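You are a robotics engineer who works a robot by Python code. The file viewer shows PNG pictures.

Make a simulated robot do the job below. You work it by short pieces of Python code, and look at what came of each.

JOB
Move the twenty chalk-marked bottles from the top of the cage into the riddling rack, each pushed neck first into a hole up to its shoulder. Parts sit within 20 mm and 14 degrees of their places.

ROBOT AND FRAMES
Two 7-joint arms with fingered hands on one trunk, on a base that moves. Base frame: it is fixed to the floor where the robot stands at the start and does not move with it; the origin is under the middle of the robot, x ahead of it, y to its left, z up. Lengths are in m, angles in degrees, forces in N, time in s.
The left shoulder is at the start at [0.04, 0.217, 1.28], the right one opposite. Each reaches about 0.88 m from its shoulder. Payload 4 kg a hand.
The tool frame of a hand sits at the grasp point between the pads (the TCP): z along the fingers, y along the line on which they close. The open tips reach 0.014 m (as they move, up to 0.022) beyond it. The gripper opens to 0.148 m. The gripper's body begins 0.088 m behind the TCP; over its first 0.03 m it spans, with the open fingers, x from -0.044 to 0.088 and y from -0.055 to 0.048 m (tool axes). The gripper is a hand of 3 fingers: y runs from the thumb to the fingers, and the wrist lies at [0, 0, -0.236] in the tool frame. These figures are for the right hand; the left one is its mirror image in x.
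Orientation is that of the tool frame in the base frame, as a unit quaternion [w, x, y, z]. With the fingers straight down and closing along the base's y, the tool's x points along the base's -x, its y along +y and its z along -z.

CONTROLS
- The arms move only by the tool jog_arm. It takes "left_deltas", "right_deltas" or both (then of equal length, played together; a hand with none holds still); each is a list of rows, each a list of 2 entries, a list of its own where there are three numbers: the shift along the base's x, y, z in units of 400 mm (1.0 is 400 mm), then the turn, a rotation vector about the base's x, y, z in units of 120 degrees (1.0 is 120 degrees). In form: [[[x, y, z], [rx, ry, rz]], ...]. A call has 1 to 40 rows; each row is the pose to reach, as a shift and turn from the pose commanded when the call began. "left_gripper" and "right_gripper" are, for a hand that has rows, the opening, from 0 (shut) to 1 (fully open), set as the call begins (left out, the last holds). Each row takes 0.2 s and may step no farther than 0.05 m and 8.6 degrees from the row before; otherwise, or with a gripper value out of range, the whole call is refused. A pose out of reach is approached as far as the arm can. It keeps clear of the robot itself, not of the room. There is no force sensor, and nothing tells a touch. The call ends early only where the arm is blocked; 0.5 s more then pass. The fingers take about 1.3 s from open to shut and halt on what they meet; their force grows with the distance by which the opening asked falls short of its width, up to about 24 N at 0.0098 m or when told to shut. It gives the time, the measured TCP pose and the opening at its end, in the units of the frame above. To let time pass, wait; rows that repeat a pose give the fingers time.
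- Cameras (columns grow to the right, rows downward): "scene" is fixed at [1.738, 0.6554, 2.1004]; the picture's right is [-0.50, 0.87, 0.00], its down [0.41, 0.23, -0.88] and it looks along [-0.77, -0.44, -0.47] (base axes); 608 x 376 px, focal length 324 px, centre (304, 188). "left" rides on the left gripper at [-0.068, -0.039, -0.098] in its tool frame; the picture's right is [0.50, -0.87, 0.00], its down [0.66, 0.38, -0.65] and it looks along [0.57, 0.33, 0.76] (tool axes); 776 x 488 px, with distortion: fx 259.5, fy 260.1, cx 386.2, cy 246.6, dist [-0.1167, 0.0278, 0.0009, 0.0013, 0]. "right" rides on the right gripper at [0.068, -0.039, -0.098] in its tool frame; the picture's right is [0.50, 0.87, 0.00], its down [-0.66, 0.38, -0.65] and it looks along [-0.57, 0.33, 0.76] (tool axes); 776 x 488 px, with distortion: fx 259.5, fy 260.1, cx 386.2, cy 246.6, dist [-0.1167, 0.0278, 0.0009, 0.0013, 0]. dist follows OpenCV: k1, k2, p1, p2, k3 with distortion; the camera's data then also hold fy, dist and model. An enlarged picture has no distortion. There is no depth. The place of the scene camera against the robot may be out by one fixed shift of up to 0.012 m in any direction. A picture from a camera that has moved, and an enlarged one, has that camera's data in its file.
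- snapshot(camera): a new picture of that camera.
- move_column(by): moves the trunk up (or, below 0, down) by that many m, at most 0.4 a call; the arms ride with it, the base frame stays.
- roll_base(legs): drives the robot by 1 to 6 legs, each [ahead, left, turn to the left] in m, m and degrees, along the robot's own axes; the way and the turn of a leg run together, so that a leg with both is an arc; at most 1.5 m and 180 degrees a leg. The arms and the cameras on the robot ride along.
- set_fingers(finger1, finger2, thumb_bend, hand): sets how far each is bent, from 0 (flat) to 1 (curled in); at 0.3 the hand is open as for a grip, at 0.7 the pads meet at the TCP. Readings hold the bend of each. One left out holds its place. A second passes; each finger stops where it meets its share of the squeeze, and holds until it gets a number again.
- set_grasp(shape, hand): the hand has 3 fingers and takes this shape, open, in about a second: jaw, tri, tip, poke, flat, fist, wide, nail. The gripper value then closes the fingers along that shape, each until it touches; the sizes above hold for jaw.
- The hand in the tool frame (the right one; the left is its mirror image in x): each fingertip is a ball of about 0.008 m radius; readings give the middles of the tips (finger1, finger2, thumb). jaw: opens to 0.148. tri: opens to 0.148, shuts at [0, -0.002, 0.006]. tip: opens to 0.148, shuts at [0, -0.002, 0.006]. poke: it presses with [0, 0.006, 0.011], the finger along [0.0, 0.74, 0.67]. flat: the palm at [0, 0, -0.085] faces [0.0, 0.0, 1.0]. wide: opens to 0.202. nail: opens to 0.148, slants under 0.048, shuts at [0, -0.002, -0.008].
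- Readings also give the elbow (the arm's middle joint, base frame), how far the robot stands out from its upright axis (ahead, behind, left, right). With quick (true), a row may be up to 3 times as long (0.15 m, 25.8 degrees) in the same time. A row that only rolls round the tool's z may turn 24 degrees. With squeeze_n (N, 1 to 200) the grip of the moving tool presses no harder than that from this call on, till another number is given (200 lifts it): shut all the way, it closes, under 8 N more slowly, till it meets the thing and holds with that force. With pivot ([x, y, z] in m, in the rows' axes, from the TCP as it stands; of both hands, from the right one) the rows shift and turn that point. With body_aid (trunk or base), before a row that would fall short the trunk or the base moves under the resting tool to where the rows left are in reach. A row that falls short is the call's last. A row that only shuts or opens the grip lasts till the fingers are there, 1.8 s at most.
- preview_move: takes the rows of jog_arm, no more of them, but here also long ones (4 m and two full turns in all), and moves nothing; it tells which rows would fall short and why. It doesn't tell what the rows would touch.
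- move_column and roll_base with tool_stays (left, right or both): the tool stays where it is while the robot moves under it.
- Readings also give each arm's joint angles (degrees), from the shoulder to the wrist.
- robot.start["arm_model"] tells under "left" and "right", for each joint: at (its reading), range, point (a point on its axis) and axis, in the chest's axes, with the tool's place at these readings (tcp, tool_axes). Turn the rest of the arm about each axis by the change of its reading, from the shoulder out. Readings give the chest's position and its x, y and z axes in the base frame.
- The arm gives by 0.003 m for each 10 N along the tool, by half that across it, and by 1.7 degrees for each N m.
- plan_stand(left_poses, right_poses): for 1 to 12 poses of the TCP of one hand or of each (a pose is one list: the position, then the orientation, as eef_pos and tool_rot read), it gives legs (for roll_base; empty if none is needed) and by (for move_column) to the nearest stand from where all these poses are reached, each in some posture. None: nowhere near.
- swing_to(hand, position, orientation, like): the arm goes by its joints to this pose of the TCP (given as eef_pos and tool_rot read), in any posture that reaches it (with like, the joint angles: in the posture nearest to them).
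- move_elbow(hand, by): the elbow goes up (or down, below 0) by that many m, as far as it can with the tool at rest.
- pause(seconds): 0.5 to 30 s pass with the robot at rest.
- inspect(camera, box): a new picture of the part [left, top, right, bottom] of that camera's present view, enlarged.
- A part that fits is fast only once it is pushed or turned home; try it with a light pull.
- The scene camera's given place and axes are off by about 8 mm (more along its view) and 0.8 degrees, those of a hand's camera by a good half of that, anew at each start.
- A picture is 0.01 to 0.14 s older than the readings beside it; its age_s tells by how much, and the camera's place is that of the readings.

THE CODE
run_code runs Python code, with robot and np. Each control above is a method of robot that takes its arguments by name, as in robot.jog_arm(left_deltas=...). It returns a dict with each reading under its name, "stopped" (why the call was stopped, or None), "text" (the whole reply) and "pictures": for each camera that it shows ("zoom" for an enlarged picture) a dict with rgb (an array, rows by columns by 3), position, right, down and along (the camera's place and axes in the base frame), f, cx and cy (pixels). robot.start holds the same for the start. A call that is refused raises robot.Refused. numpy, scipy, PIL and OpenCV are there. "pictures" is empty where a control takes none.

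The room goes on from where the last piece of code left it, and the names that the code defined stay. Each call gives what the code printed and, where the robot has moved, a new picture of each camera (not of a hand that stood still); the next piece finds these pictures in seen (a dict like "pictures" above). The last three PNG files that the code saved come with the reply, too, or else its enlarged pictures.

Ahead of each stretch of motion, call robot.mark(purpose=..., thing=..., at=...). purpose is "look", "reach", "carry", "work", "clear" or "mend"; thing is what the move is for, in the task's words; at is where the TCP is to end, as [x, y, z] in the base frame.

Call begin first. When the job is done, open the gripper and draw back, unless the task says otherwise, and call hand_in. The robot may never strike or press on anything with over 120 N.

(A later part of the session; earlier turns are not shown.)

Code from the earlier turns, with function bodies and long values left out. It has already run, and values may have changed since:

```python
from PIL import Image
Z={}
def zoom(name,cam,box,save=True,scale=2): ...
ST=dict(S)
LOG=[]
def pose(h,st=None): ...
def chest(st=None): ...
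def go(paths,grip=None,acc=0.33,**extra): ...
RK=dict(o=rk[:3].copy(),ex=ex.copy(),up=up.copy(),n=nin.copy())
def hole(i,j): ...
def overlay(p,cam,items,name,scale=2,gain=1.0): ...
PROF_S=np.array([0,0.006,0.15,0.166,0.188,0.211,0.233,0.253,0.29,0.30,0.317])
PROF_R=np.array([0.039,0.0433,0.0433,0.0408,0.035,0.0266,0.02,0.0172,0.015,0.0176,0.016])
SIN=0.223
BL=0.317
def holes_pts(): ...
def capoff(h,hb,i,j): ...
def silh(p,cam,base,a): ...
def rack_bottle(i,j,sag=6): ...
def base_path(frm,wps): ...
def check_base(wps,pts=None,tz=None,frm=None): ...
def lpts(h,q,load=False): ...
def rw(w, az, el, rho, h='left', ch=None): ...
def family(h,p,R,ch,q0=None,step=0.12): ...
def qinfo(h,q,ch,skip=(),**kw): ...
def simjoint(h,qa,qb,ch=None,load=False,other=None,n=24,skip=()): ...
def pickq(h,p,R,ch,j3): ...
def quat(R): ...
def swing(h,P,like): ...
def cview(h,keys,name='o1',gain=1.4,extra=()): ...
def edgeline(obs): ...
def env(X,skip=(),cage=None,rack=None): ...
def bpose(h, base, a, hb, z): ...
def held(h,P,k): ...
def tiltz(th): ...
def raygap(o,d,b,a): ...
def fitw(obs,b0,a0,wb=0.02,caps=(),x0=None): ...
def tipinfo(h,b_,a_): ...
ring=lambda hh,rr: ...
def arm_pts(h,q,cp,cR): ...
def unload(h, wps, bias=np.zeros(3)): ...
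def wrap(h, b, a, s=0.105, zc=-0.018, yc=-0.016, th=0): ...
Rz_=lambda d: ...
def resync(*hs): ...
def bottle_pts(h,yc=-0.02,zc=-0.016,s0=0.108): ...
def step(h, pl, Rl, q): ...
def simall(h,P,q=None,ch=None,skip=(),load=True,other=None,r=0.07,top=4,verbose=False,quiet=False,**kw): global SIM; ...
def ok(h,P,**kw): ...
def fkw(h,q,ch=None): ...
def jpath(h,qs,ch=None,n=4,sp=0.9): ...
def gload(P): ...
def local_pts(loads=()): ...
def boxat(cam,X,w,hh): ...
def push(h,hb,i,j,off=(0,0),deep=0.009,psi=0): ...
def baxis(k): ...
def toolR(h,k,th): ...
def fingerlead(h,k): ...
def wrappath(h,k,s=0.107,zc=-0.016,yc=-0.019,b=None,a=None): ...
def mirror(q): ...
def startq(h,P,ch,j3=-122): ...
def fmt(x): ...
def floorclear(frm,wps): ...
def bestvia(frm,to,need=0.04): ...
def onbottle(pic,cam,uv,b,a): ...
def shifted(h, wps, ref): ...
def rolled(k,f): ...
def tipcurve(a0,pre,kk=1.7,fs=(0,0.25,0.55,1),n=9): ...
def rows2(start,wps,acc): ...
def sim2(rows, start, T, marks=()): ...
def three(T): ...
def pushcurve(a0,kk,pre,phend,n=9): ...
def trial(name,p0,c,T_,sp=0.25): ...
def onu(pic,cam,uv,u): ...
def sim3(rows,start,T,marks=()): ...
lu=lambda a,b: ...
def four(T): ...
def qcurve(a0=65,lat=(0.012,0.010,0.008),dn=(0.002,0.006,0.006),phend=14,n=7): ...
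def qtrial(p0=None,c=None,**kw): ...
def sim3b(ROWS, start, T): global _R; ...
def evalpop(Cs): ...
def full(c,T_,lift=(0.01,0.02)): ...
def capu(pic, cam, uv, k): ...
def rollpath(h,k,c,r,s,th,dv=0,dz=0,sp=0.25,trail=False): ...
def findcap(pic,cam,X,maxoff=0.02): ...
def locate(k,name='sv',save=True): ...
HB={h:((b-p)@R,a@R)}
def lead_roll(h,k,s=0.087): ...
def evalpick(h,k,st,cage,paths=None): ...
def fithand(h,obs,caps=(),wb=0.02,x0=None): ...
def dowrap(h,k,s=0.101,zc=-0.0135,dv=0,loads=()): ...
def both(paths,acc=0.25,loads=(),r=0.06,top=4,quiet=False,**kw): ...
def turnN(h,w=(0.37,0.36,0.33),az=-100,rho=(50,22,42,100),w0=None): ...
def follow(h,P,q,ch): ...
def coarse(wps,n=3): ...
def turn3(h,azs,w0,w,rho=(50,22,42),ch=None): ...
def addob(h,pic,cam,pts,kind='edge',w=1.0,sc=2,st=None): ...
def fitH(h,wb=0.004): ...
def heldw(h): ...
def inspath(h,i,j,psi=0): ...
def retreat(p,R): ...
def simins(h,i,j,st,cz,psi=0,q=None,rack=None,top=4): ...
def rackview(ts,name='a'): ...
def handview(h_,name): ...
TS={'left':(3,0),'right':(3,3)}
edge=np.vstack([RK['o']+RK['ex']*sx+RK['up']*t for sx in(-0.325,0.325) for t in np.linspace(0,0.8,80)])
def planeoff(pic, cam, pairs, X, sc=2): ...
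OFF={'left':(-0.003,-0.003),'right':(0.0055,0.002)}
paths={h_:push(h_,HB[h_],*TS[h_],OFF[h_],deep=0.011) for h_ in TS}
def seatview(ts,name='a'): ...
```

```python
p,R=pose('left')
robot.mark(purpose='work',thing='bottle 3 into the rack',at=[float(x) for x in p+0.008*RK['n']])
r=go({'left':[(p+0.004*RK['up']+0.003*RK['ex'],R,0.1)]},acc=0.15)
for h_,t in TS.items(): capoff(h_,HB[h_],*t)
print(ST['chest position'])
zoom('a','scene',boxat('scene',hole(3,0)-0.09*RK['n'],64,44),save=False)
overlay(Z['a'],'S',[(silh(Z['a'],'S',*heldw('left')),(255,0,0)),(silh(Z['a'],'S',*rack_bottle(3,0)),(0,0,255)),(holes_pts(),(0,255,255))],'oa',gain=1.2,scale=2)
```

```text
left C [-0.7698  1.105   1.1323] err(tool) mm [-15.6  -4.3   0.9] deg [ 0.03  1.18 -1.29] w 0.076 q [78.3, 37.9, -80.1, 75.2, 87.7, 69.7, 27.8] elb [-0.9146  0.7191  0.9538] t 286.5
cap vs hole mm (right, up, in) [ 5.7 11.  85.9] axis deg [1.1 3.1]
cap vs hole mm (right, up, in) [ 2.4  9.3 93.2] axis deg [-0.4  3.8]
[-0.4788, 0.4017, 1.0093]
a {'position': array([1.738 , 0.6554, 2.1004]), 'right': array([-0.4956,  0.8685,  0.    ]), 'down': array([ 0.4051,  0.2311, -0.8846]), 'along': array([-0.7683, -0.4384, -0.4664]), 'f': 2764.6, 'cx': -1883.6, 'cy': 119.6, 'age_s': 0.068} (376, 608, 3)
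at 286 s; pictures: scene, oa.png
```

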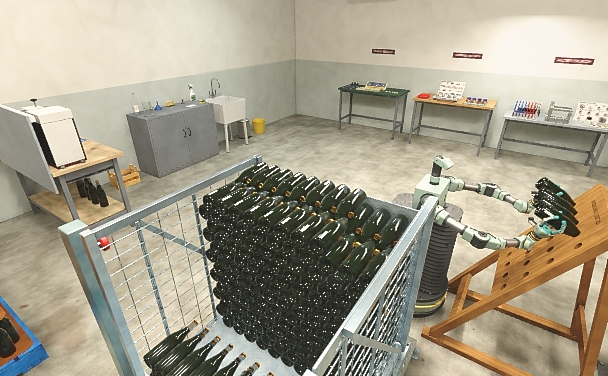

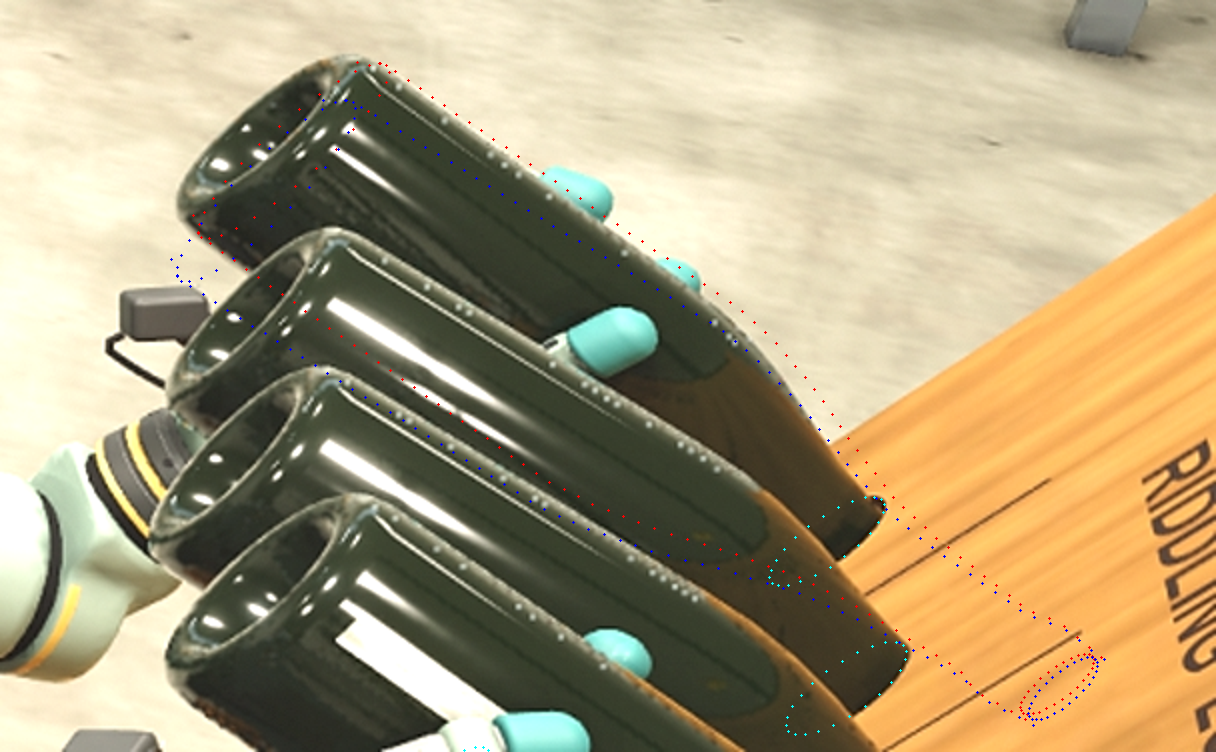

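```python
pl,Rl=pose('left');pr,Rr=pose('right')
robot.mark(purpose='mend',thing='bottle 3, caught on the rim',at=[float(x) for x in pl-0.006*RK['n']])
r=go({'left':[(pl-0.021*RK['n'],Rl,0.15)],'right':[(pr-0.010*RK['n'],Rr,0.1)]},grip={'right':0.9},acc=0.1)
for h_,t in TS.items(): capoff(h_,HB[h_],*t)
print(ST['chest position'])
zoom('a','scene',boxat('scene',hole(3,0)-0.09*RK['n'],64,44),save=False)
overlay(Z['a'],'S',[(silh(Z['a'],'S',*heldw('left')),(255,0,0)),(holes_pts(),(0,255,255))],'oa',gain=1.2,scale=2)
```

```text
left C [-0.7702  1.0997  1.1286] err(tool) mm [ 3.3 -3.3 -1.9] deg [-0.02  0.14 -0.52] w 0.0754 q [77.3, 39.3, -78.9, 79.0, 86.5, 71.5, 24.4] elb [-0.9198  0.7135  0.9489] t 287.8
right C [-0.3579  1.0951  1.1323] err(tool) mm [-1.4 -2.4 -0.9] deg [ 0.24 -0.34  0.  ] w 0.1356 q [77.9, 17.6, -81.7, 59.9, 69.5, 86.8, 21.1] elb [-0.1992  0.7586  0.9396] t 287.8
cap vs hole mm (right, up, in) [ 2.5  8.8 83.7] axis deg [0.4 4.1]
cap vs hole mm (right, up, in) [ 2.1  9.2 93.9] axis deg [-0.2  3.9]
[-0.4786, 0.4124, 1.0094]
a {'position': array([1.738 , 0.6554, 2.1004]), 'right': array([-0.4956,  0.8685,  0.    ]), 'down': array([ 0.4051,  0.2311, -0.8846]), 'along': array([-0.7683, -0.4384, -0.4664]), 'f': 2764.6, 'cx': -1883.6, 'cy': 119.6, 'age_s': 0.082} (376, 608, 3)
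at 288 s; pictures: scene, right, left, oa.png
```

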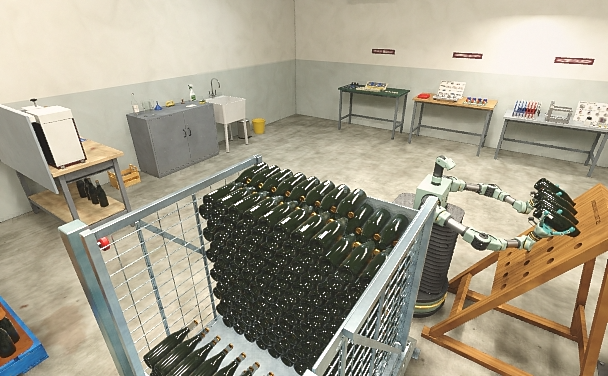

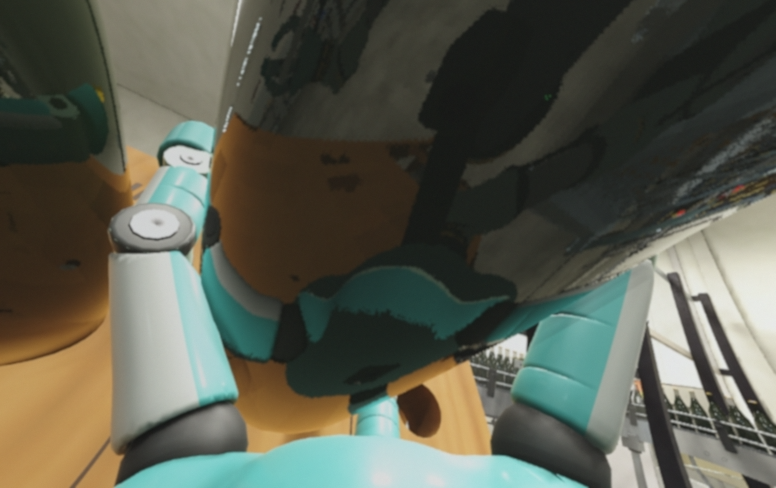

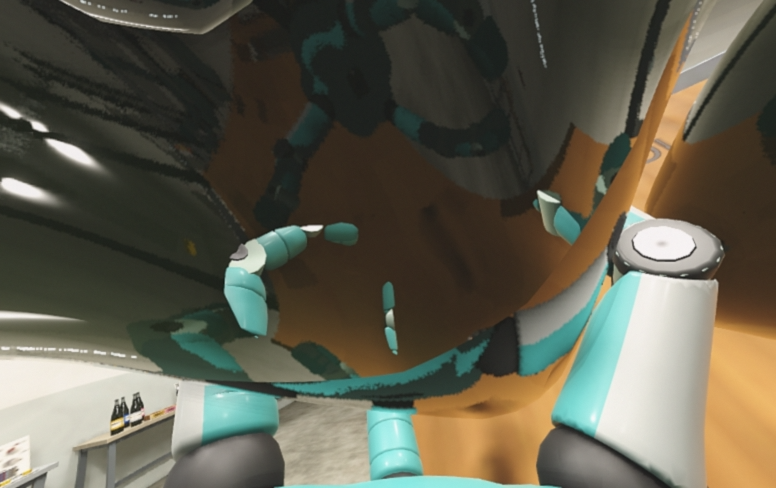

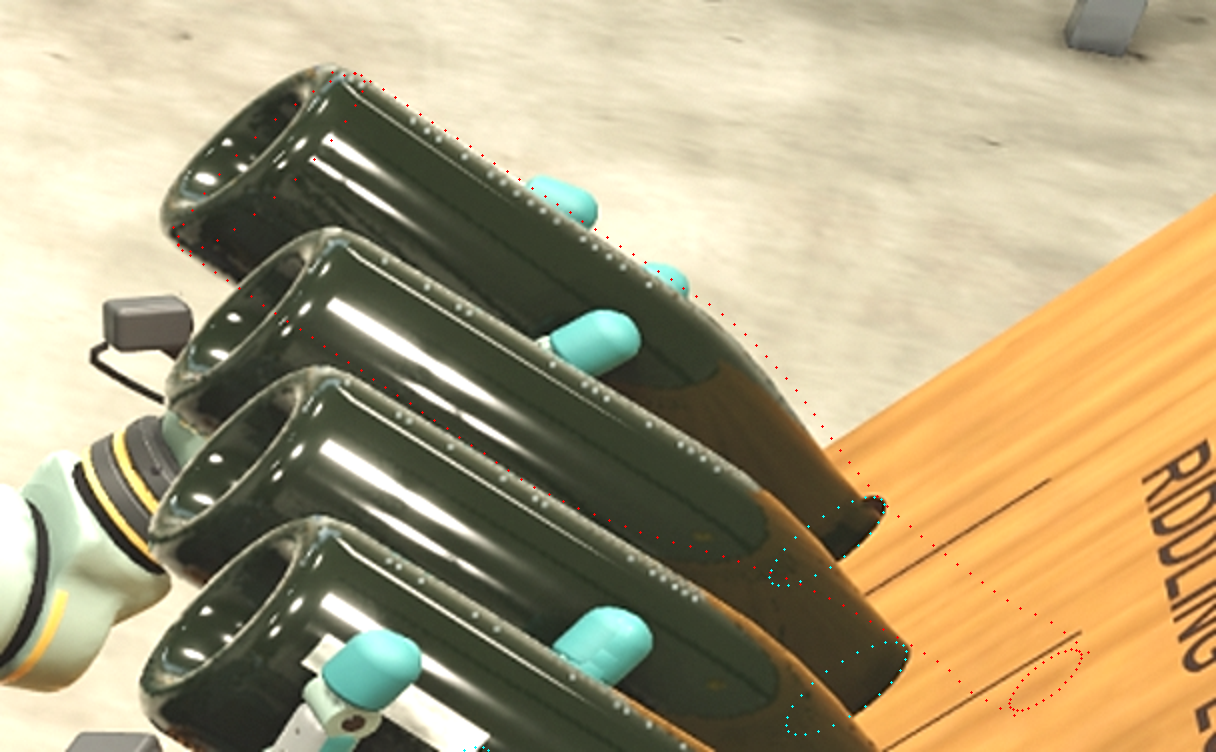

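```python
pl,Rl=pose('left');d=0.0035*RK['up']+0.002*RK['ex']
robot.mark(purpose='work',thing='bottle 3 into the rack',at=[float(x) for x in pl+d+0.014*RK['n']])
r=go({'left':[(pl+d,Rl,0.08,0.001),(pl+d+0.022*RK['n'],Rl,0.12)]},acc=0.1)
for h_,t in TS.items(): capoff(h_,HB[h_],*t)
print(ST['chest position'])
zoom('a','scene',boxat('scene',hole(3,0)-0.09*RK['n'],64,44),save=False)
overlay(Z['a'],'S',[(silh(Z['a'],'S',*rack_bottle(3,0,4)),(255,0,0)),(holes_pts(),(0,255,255))],'oa',gain=1.2,scale=2)
```

```text
left C [-0.7681  1.1084  1.1345] err(tool) mm [-14.8  -3.9   1.3] deg [ 0.28  0.75 -1.2 ] w 0.076 q [77.9, 37.1, -79.1, 74.1, 86.5, 69.5, 28.2] elb [-0.9116  0.72    0.9503] t 289.7
cap vs hole mm (right, up, in) [ 7.1 16.  87.9] axis deg [1.1 3.5]
cap vs hole mm (right, up, in) [ 3.   9.1 87.9] axis deg [-0.1  4.4]
[-0.4781, 0.4032, 1.0121]
a {'position': array([1.738 , 0.6554, 2.1004]), 'right': array([-0.4956,  0.8685,  0.    ]), 'down': array([ 0.4051,  0.2311, -0.8846]), 'along': array([-0.7683, -0.4384, -0.4664]), 'f': 2764.6, 'cx': -1883.6, 'cy': 119.6, 'age_s': 0.063} (376, 608, 3)
at 290 s; pictures: scene, right, left, oa.png
```

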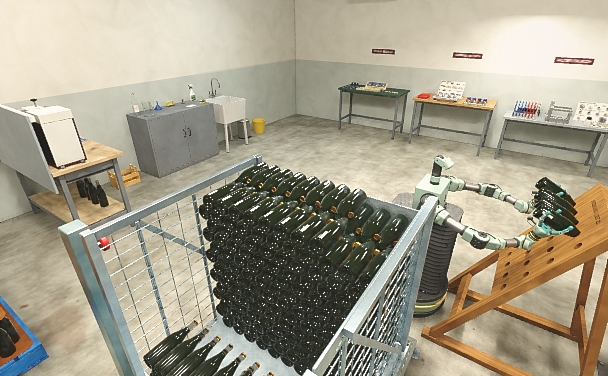

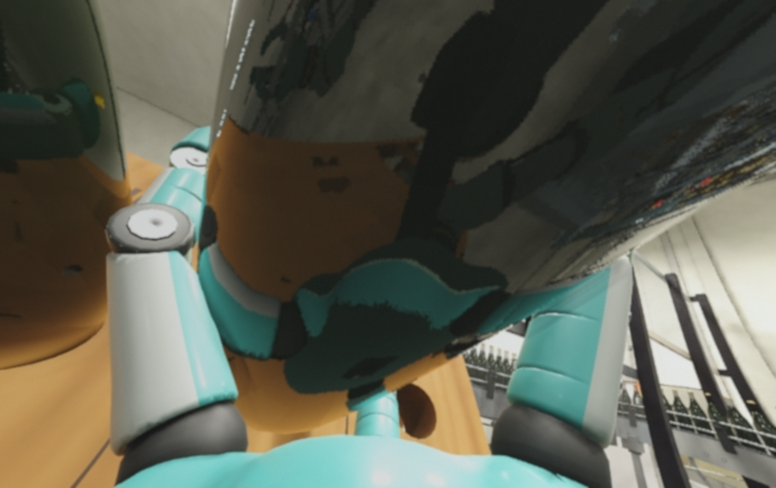

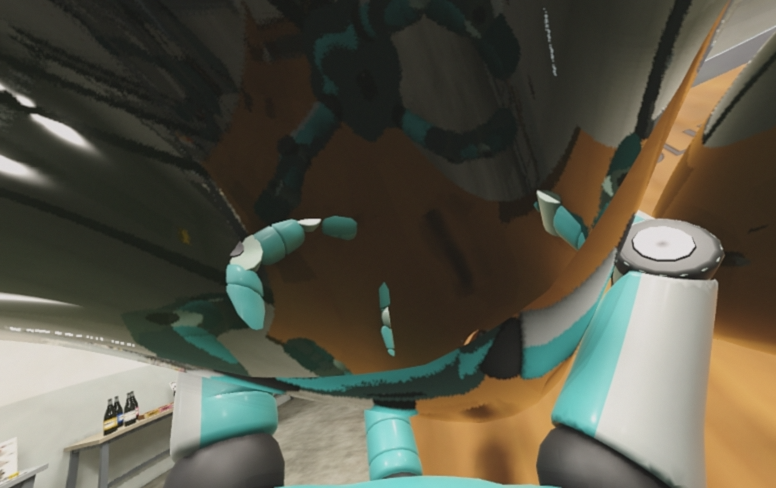

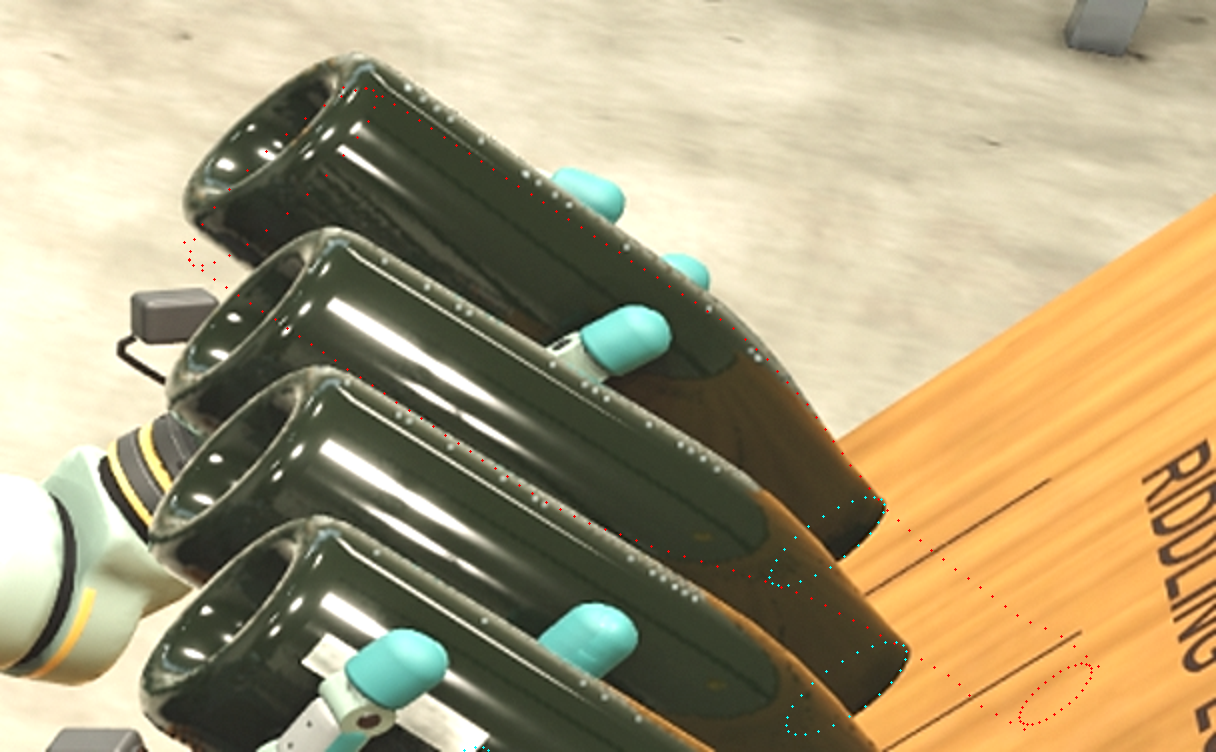

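```python
zoom('a','scene',[488,165,608,285],save=False)
im=Z['a']['rgb'];overlay(Z['a'],'S',[(silh(Z['a'],'S',*rack_bottle(3,4,4)),(255,0,0)),(holes_pts(),(0,255,255))],'oa',gain=1.2,scale=3)
zoom('b','scene',[420,230,608,376],save=True,scale=3)
pc=robot.snapshot(camera='left')['pictures']['left'];Z['c']=pc
overlay(pc,'L',[(silh(pc,'L',*heldw('left')),(255,0,0)),(silh(pc,'L',*rack_bottle(3,1)),(255,0,255)),(holes_pts(),(0,255,255)),(edge,(0,0,255))],'ob',gain=1.3,scale=2)
```

```text
a {'position': array([1.738 , 0.6554, 2.1004]), 'right': array([-0.4956,  0.8685,  0.    ]), 'down': array([ 0.4051,  0.2311, -0.8846]), 'along': array([-0.7683, -0.4384, -0.4664]), 'f': 1013.7, 'cx': -344.5, 'cy': 72.1, 'age_s': 0.063} (376, 608, 3)
b {'position': array([1.738 , 0.6554, 2.1004]), 'right': array([-0.4956,  0.8685,  0.    ]), 'down': array([ 0.4051,  0.2311, -0.8846]), 'along': array([-0.7683, -0.4384, -0.4664]), 'f': 833.2, 'cx': -174.9, 'cy': -108.2, 'age_s': 0.063} (376, 608, 3)
at 290 s; pictures: oa.png, b.png, ob.png
```

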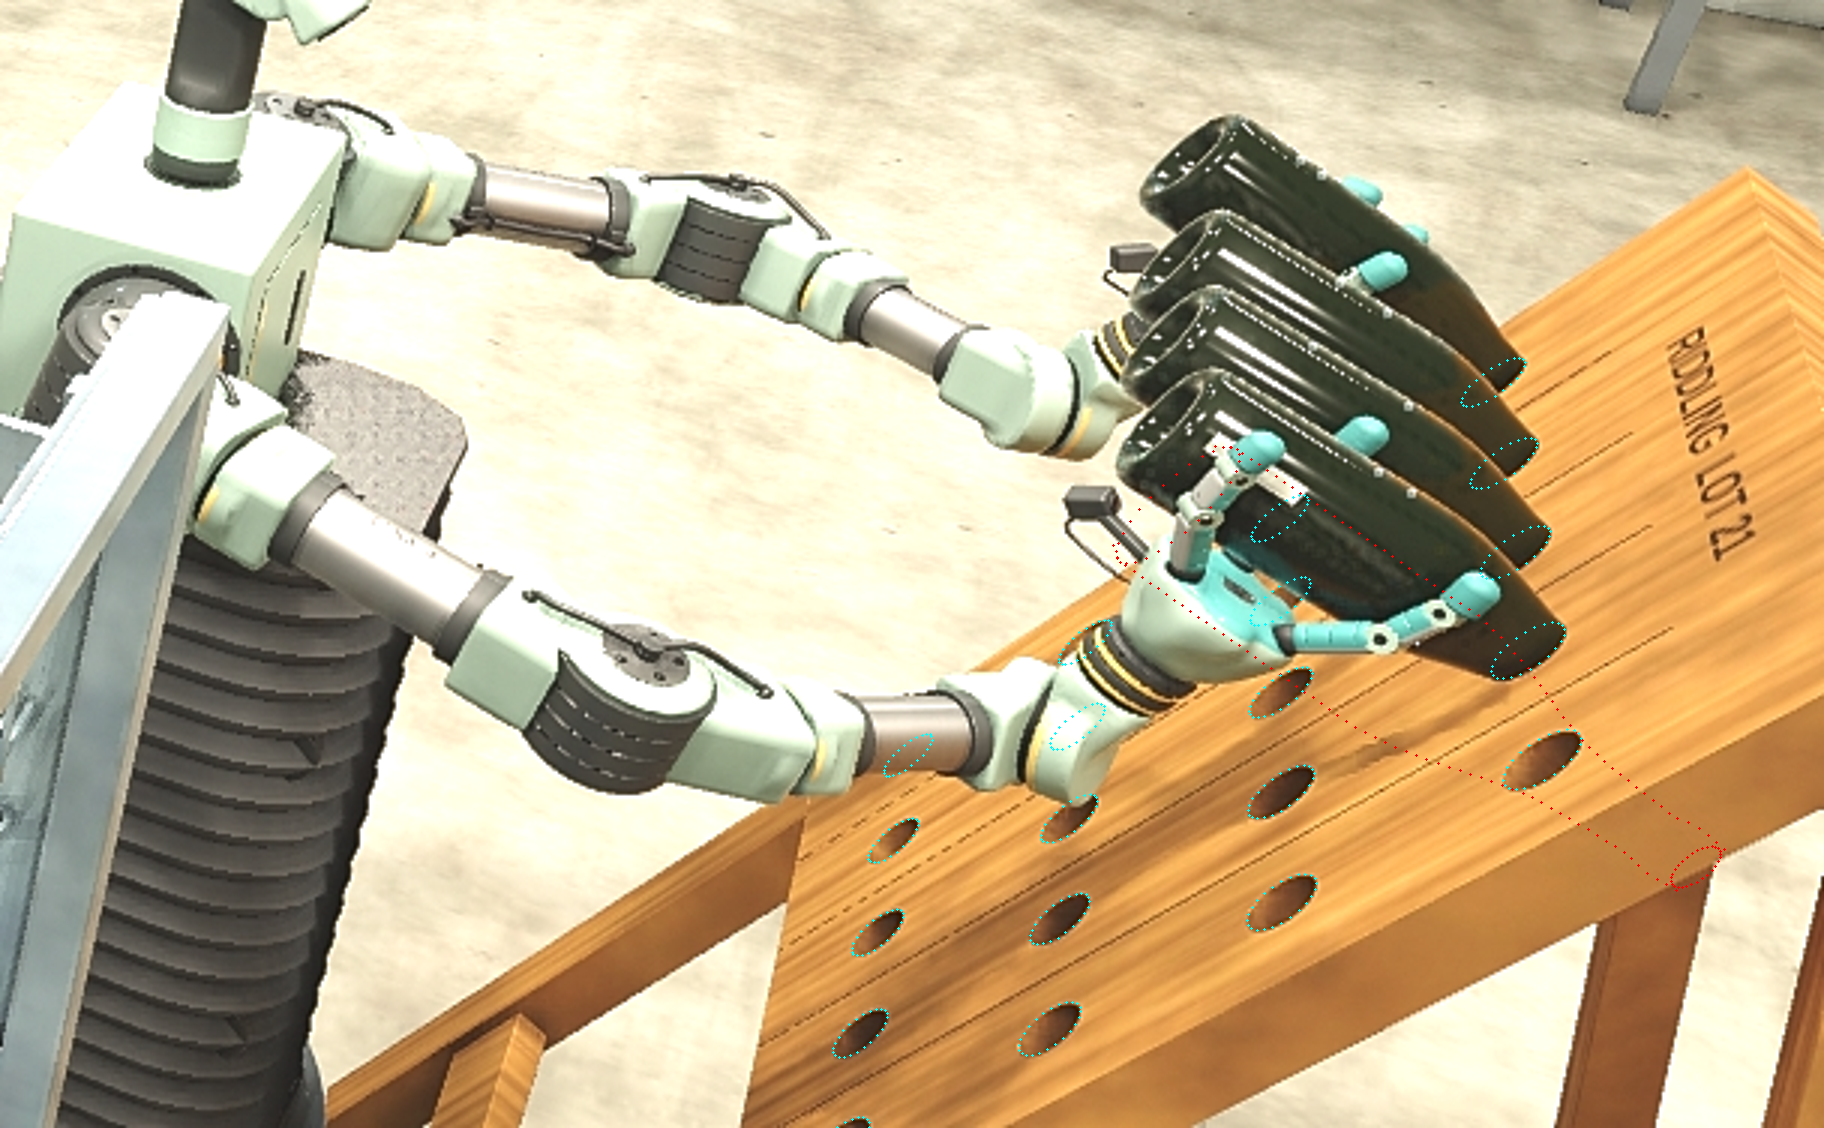

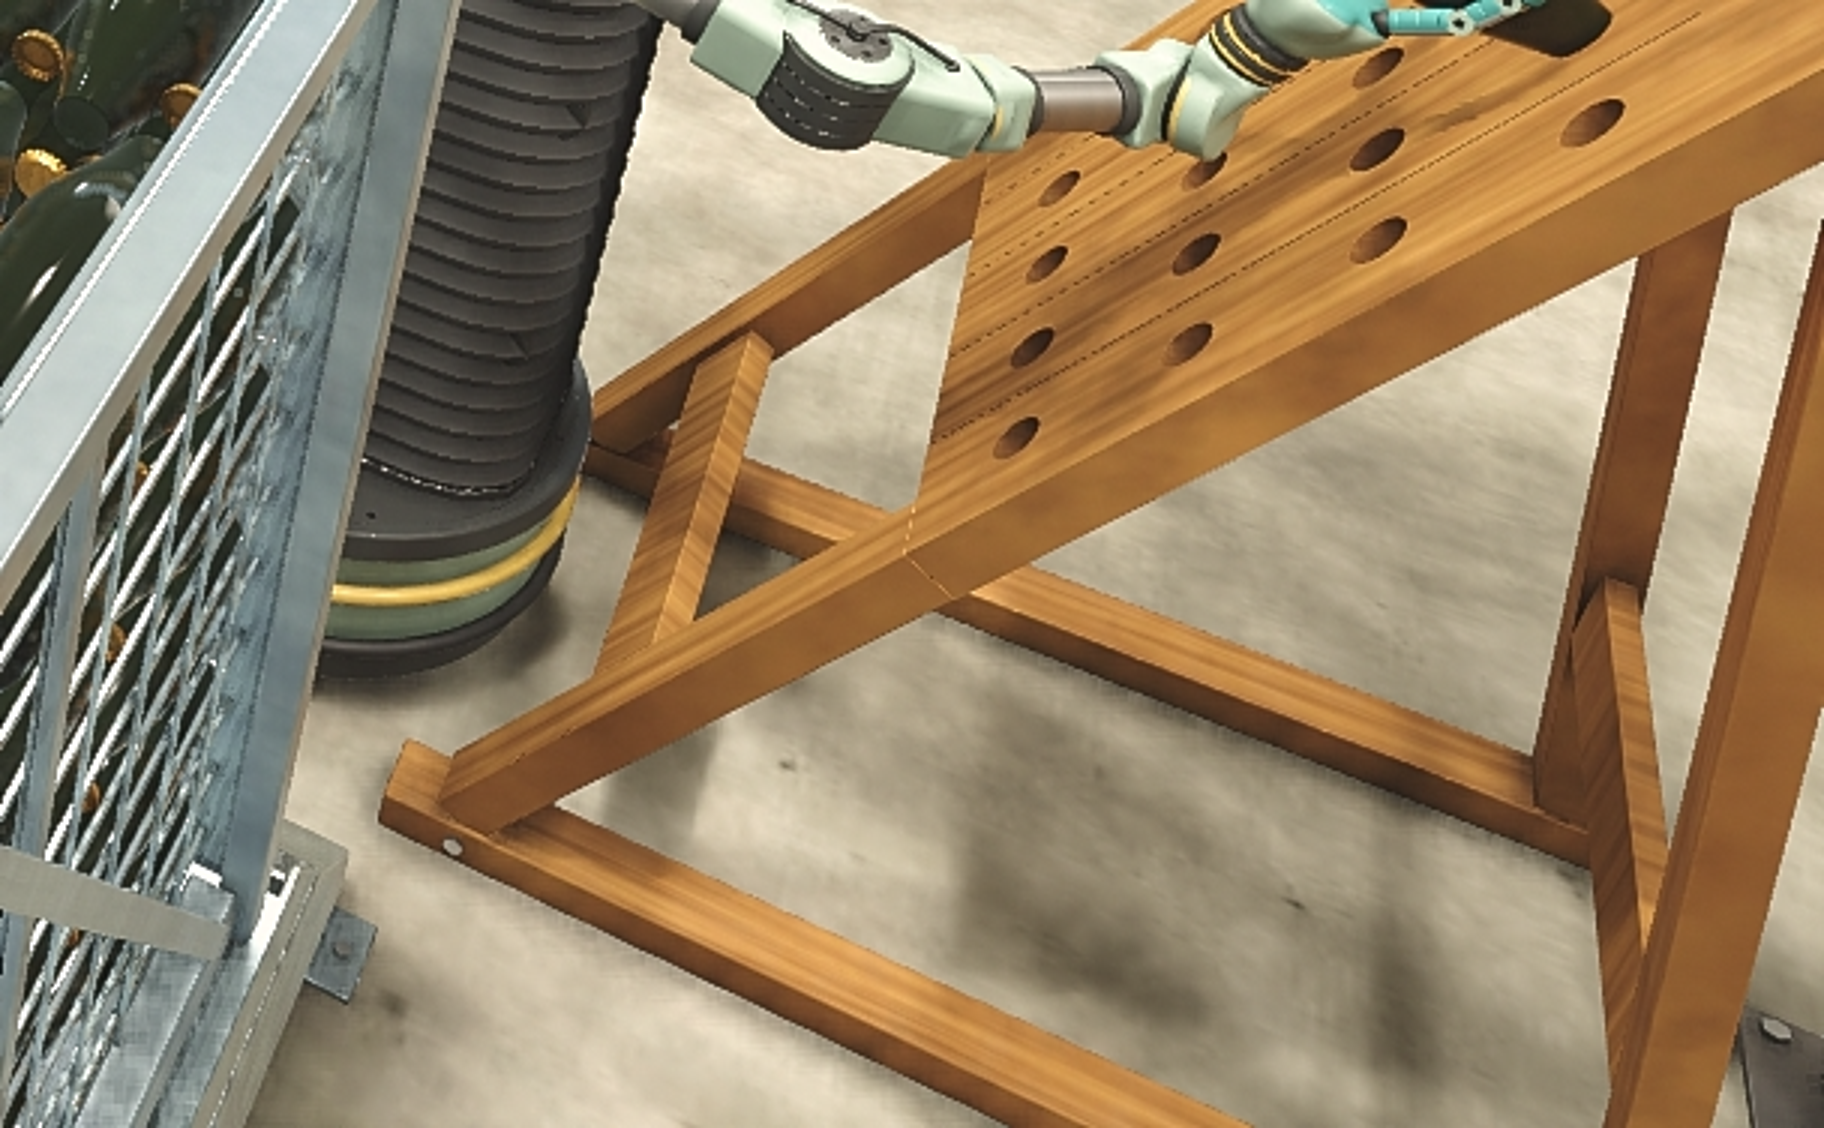

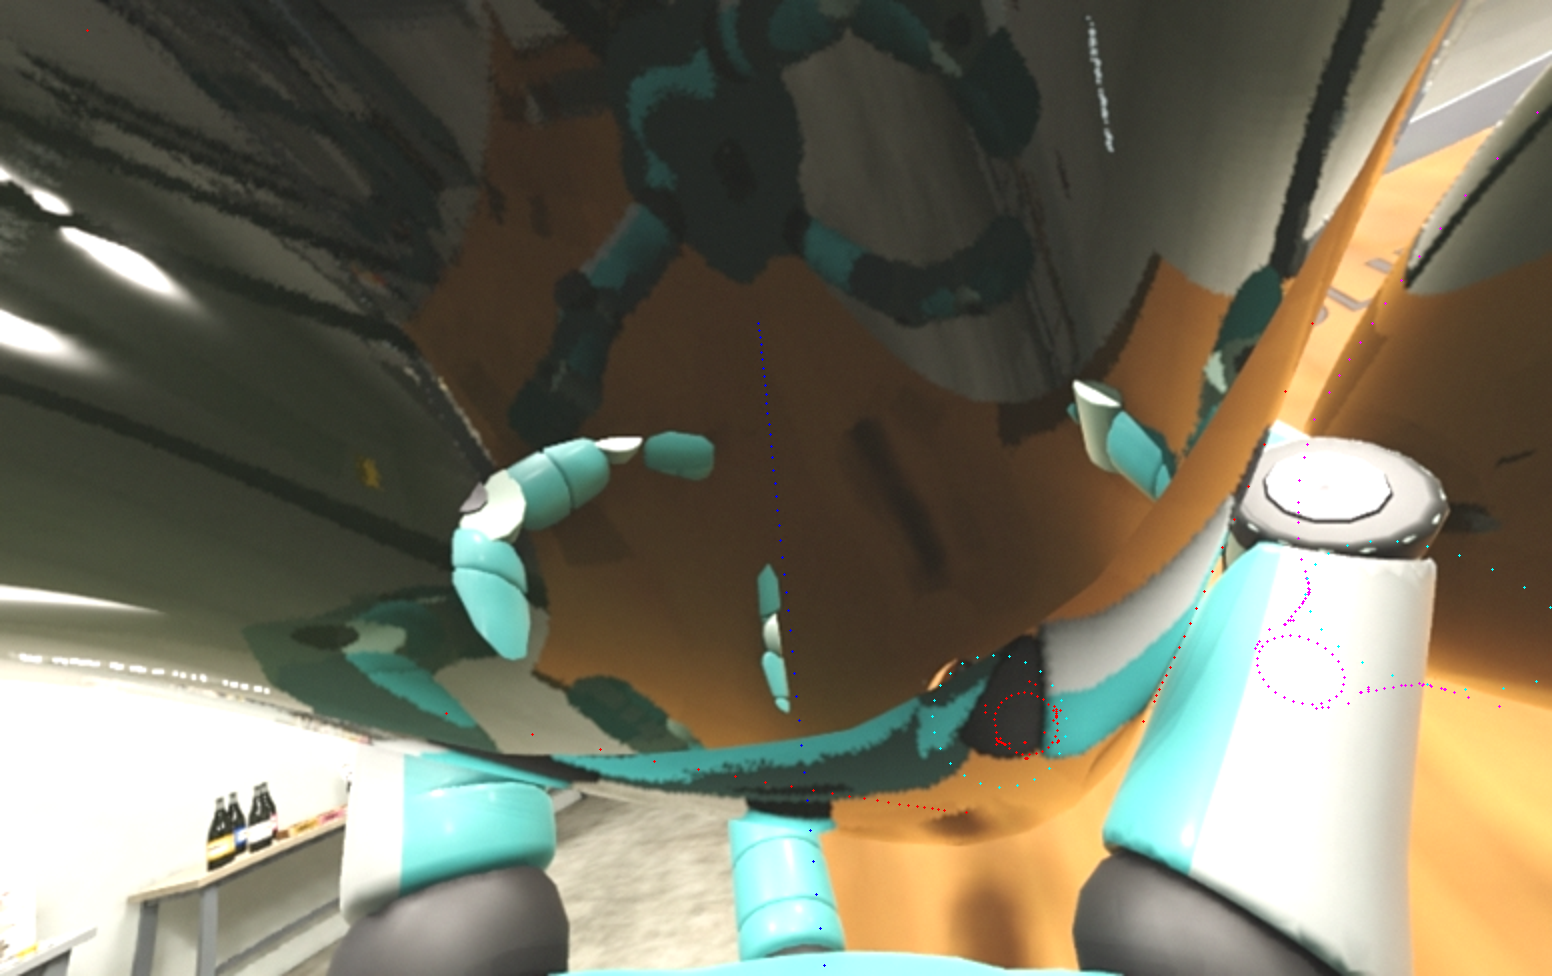

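```python
pl,Rl=pose('left');d=-0.001*RK['up']+0.0025*RK['ex'];n=RK['n']
robot.mark(purpose='mend',thing='bottle 3, short of its seat',at=[float(x) for x in pl+d+0.008*n])
r=go({'left':[(pl-0.024*n+d,Rl,0.15,0.0005),(pl+d+0.002*n,Rl,0.12)]},acc=0.1)
for h_,t in TS.items(): capoff(h_,HB[h_],*t)
print(ST['chest position'])
zoom('a','scene',boxat('scene',hole(3,0)-0.09*RK['n'],64,44),save=False)
overlay(Z['a'],'S',[(silh(Z['a'],'S',*rack_bottle(3,0,4)),(255,0,0)),(holes_pts(),(0,255,255))],'oa',gain=1.2,scale=2)
```

```text
left C [-0.7652  1.111   1.133 ] err(tool) mm [-13.9  -4.5   2.6] deg [ 0.19  0.33 -1.65] w 0.0749 q [77.8, 36.6, -79.2, 73.3, 85.6, 69.8, 29.4] elb [-0.908   0.723   0.9546] t 292.1
cap vs hole mm (right, up, in) [11.6 17.6 90.8] axis deg [1.5 3.9]
cap vs hole mm (right, up, in) [ 4.1 10.5 89. ] axis deg [-0.1  4.4]
[-0.4781, 0.4045, 1.0129]
a {'position': array([1.738 , 0.6554, 2.1004]), 'right': array([-0.4956,  0.8685,  0.    ]), 'down': array([ 0.4051,  0.2311, -0.8846]), 'along': array([-0.7683, -0.4384, -0.4664]), 'f': 2764.6, 'cx': -1883.6, 'cy': 119.6, 'age_s': 0.043} (376, 608, 3)
at 292 s; pictures: scene, right, oa.png
```

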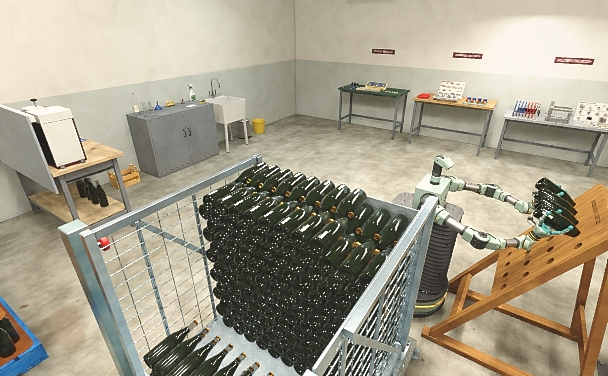

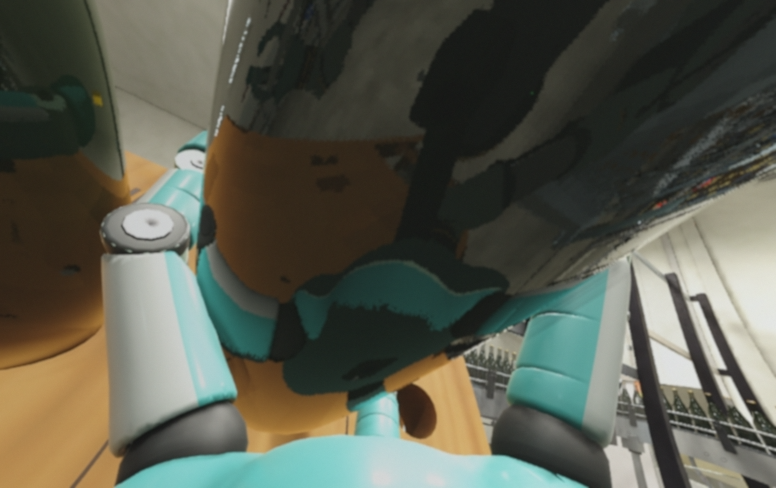

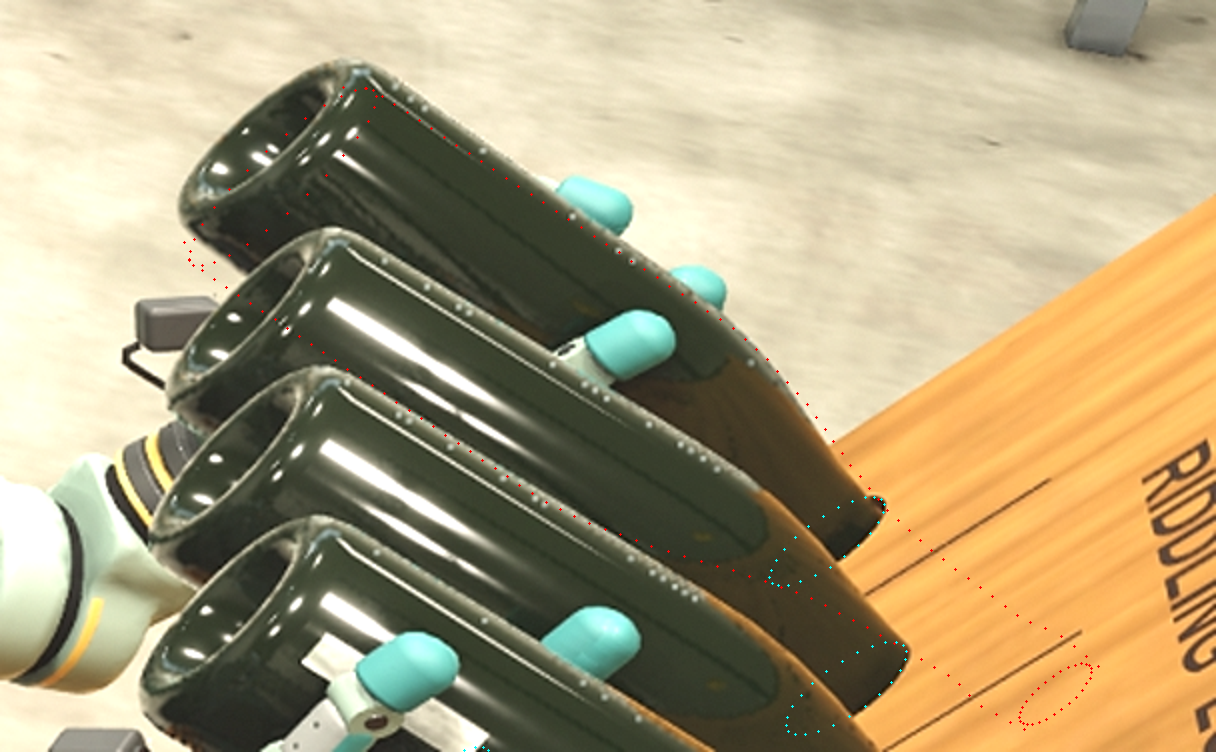

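```python
zoom('a','scene',boxat('scene',(hole(0,0)+hole(0,2)+hole(1,1))/3,60,40),save=False)
overlay(Z['a'],'S',[(holes_pts(),(0,255,255))],'oa',gain=1.6,scale=3)
zoom('b','right',[370,370,470,450],save=False)
Image.fromarray(np.clip(255*(Z['b']['rgb']/255.)**0.55,0,255).astype(np.uint8)).resize((1164,730)).save('ob.png')
print(ST['left_fingertips'],ST['right_fingertips'])
```

```text
a {'position': array([1.738 , 0.6554, 2.1004]), 'right': array([-0.4956,  0.8685,  0.    ]), 'down': array([ 0.4051,  0.2311, -0.8846]), 'along': array([-0.7683, -0.4384, -0.4664]), 'f': 3041.0, 'cx': -1679.4, 'cy': -394.8, 'age_s': 0.043} (376, 608, 3)
b {'position': array([-0.3295,  1.0115,  1.0743]), 'right': array([ 0.8273, -0.5191,  0.2144]), 'down': array([ 0.4033,  0.2834, -0.8701]), 'along': array([0.391 , 0.8064, 0.4439]), 'f': 1359.4, 'cx': 197.4, 'cy': -661.9, 'age_s': 0.043} (487, 776, 3)
[[-0.0189, 0.0181, 0.0013], [0.019, 0.025, 0.0039], [0.0002, -0.0626, 0.0034]] [[0.0604, 0.037, 0.007], [-0.0601, 0.0349, 0.0071], [-0.0006, -0.0754, 0.0067]]
at 292 s; pictures: oa.png, ob.png
```

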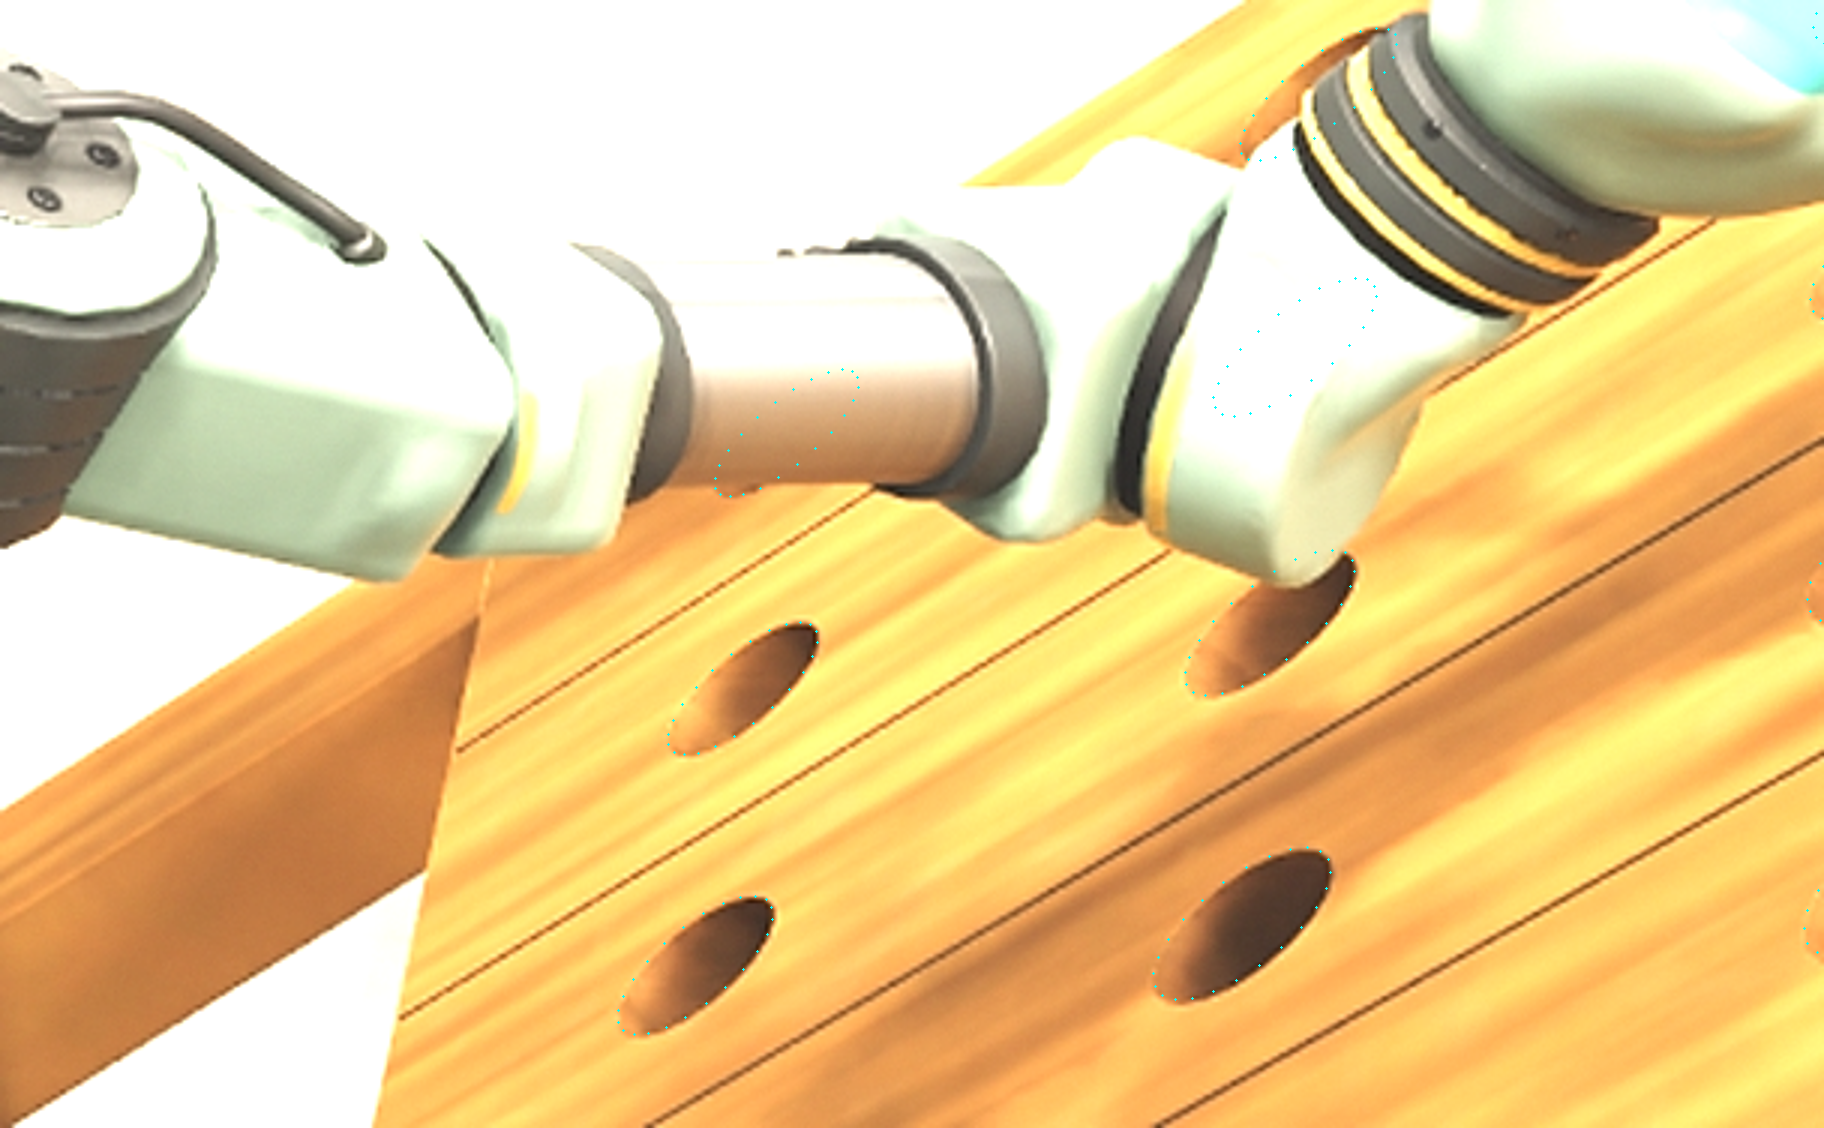

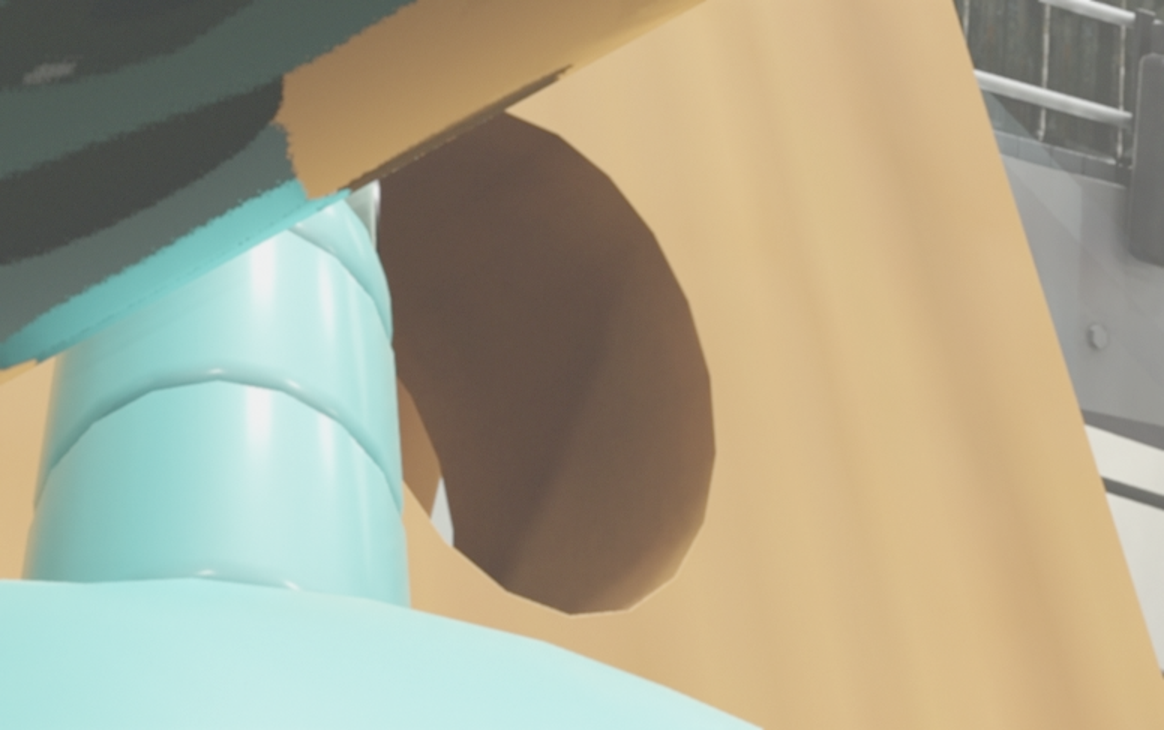

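```python
pl,Rl=pose('left');d=0.002*RK['up']-0.004*RK['ex']
r=go({'left':[(pl-0.019*n,Rl,0.15,0.001),(pl-0.019*n+d,Rl,0.1)]},acc=0.1)
for h_,t in TS.items(): capoff(h_,HB[h_],*t)
print(ST['chest position'],ST['left_fingertips'])
zoom('a','scene',boxat('scene',hole(3,0)-0.09*RK['n'],64,44),save=False)
overlay(Z['a'],'S',[(silh(Z['a'],'S',*rack_bottle(3,0,4)),(255,0,0)),(holes_pts(),(0,255,255))],'oa',gain=1.2,scale=2)
```

```text
left C [-0.7674  1.1045  1.1317] err(tool) mm [ 0.9 -5.7 -1.7] deg [ 0.03 -0.46 -1.35] w 0.0748 q [77.3, 37.9, -78.8, 76.1, 85.0, 71.6, 27.0] elb [-0.9182  0.7176  0.9534] t 293.6
cap vs hole mm (right, up, in) [ 8.2 16.1 86.1] axis deg [1.2 4.7]
cap vs hole mm (right, up, in) [ 3.9  7.  92.7] axis deg [-0.3  3.9]
[-0.4791, 0.41, 1.0129] [[-0.0156, 0.0191, -0.0006], [0.0231, 0.0243, 0.004], [0.0001, -0.0631, 0.0045]]
a {'position': array([1.738 , 0.6554, 2.1004]), 'right': array([-0.4956,  0.8685,  0.    ]), 'down': array([ 0.4051,  0.2311, -0.8846]), 'along': array([-0.7683, -0.4384, -0.4664]), 'f': 2764.6, 'cx': -1883.6, 'cy': 119.6, 'age_s': 0.091} (376, 608, 3)
at 294 s; pictures: scene, right, left, oa.png
```

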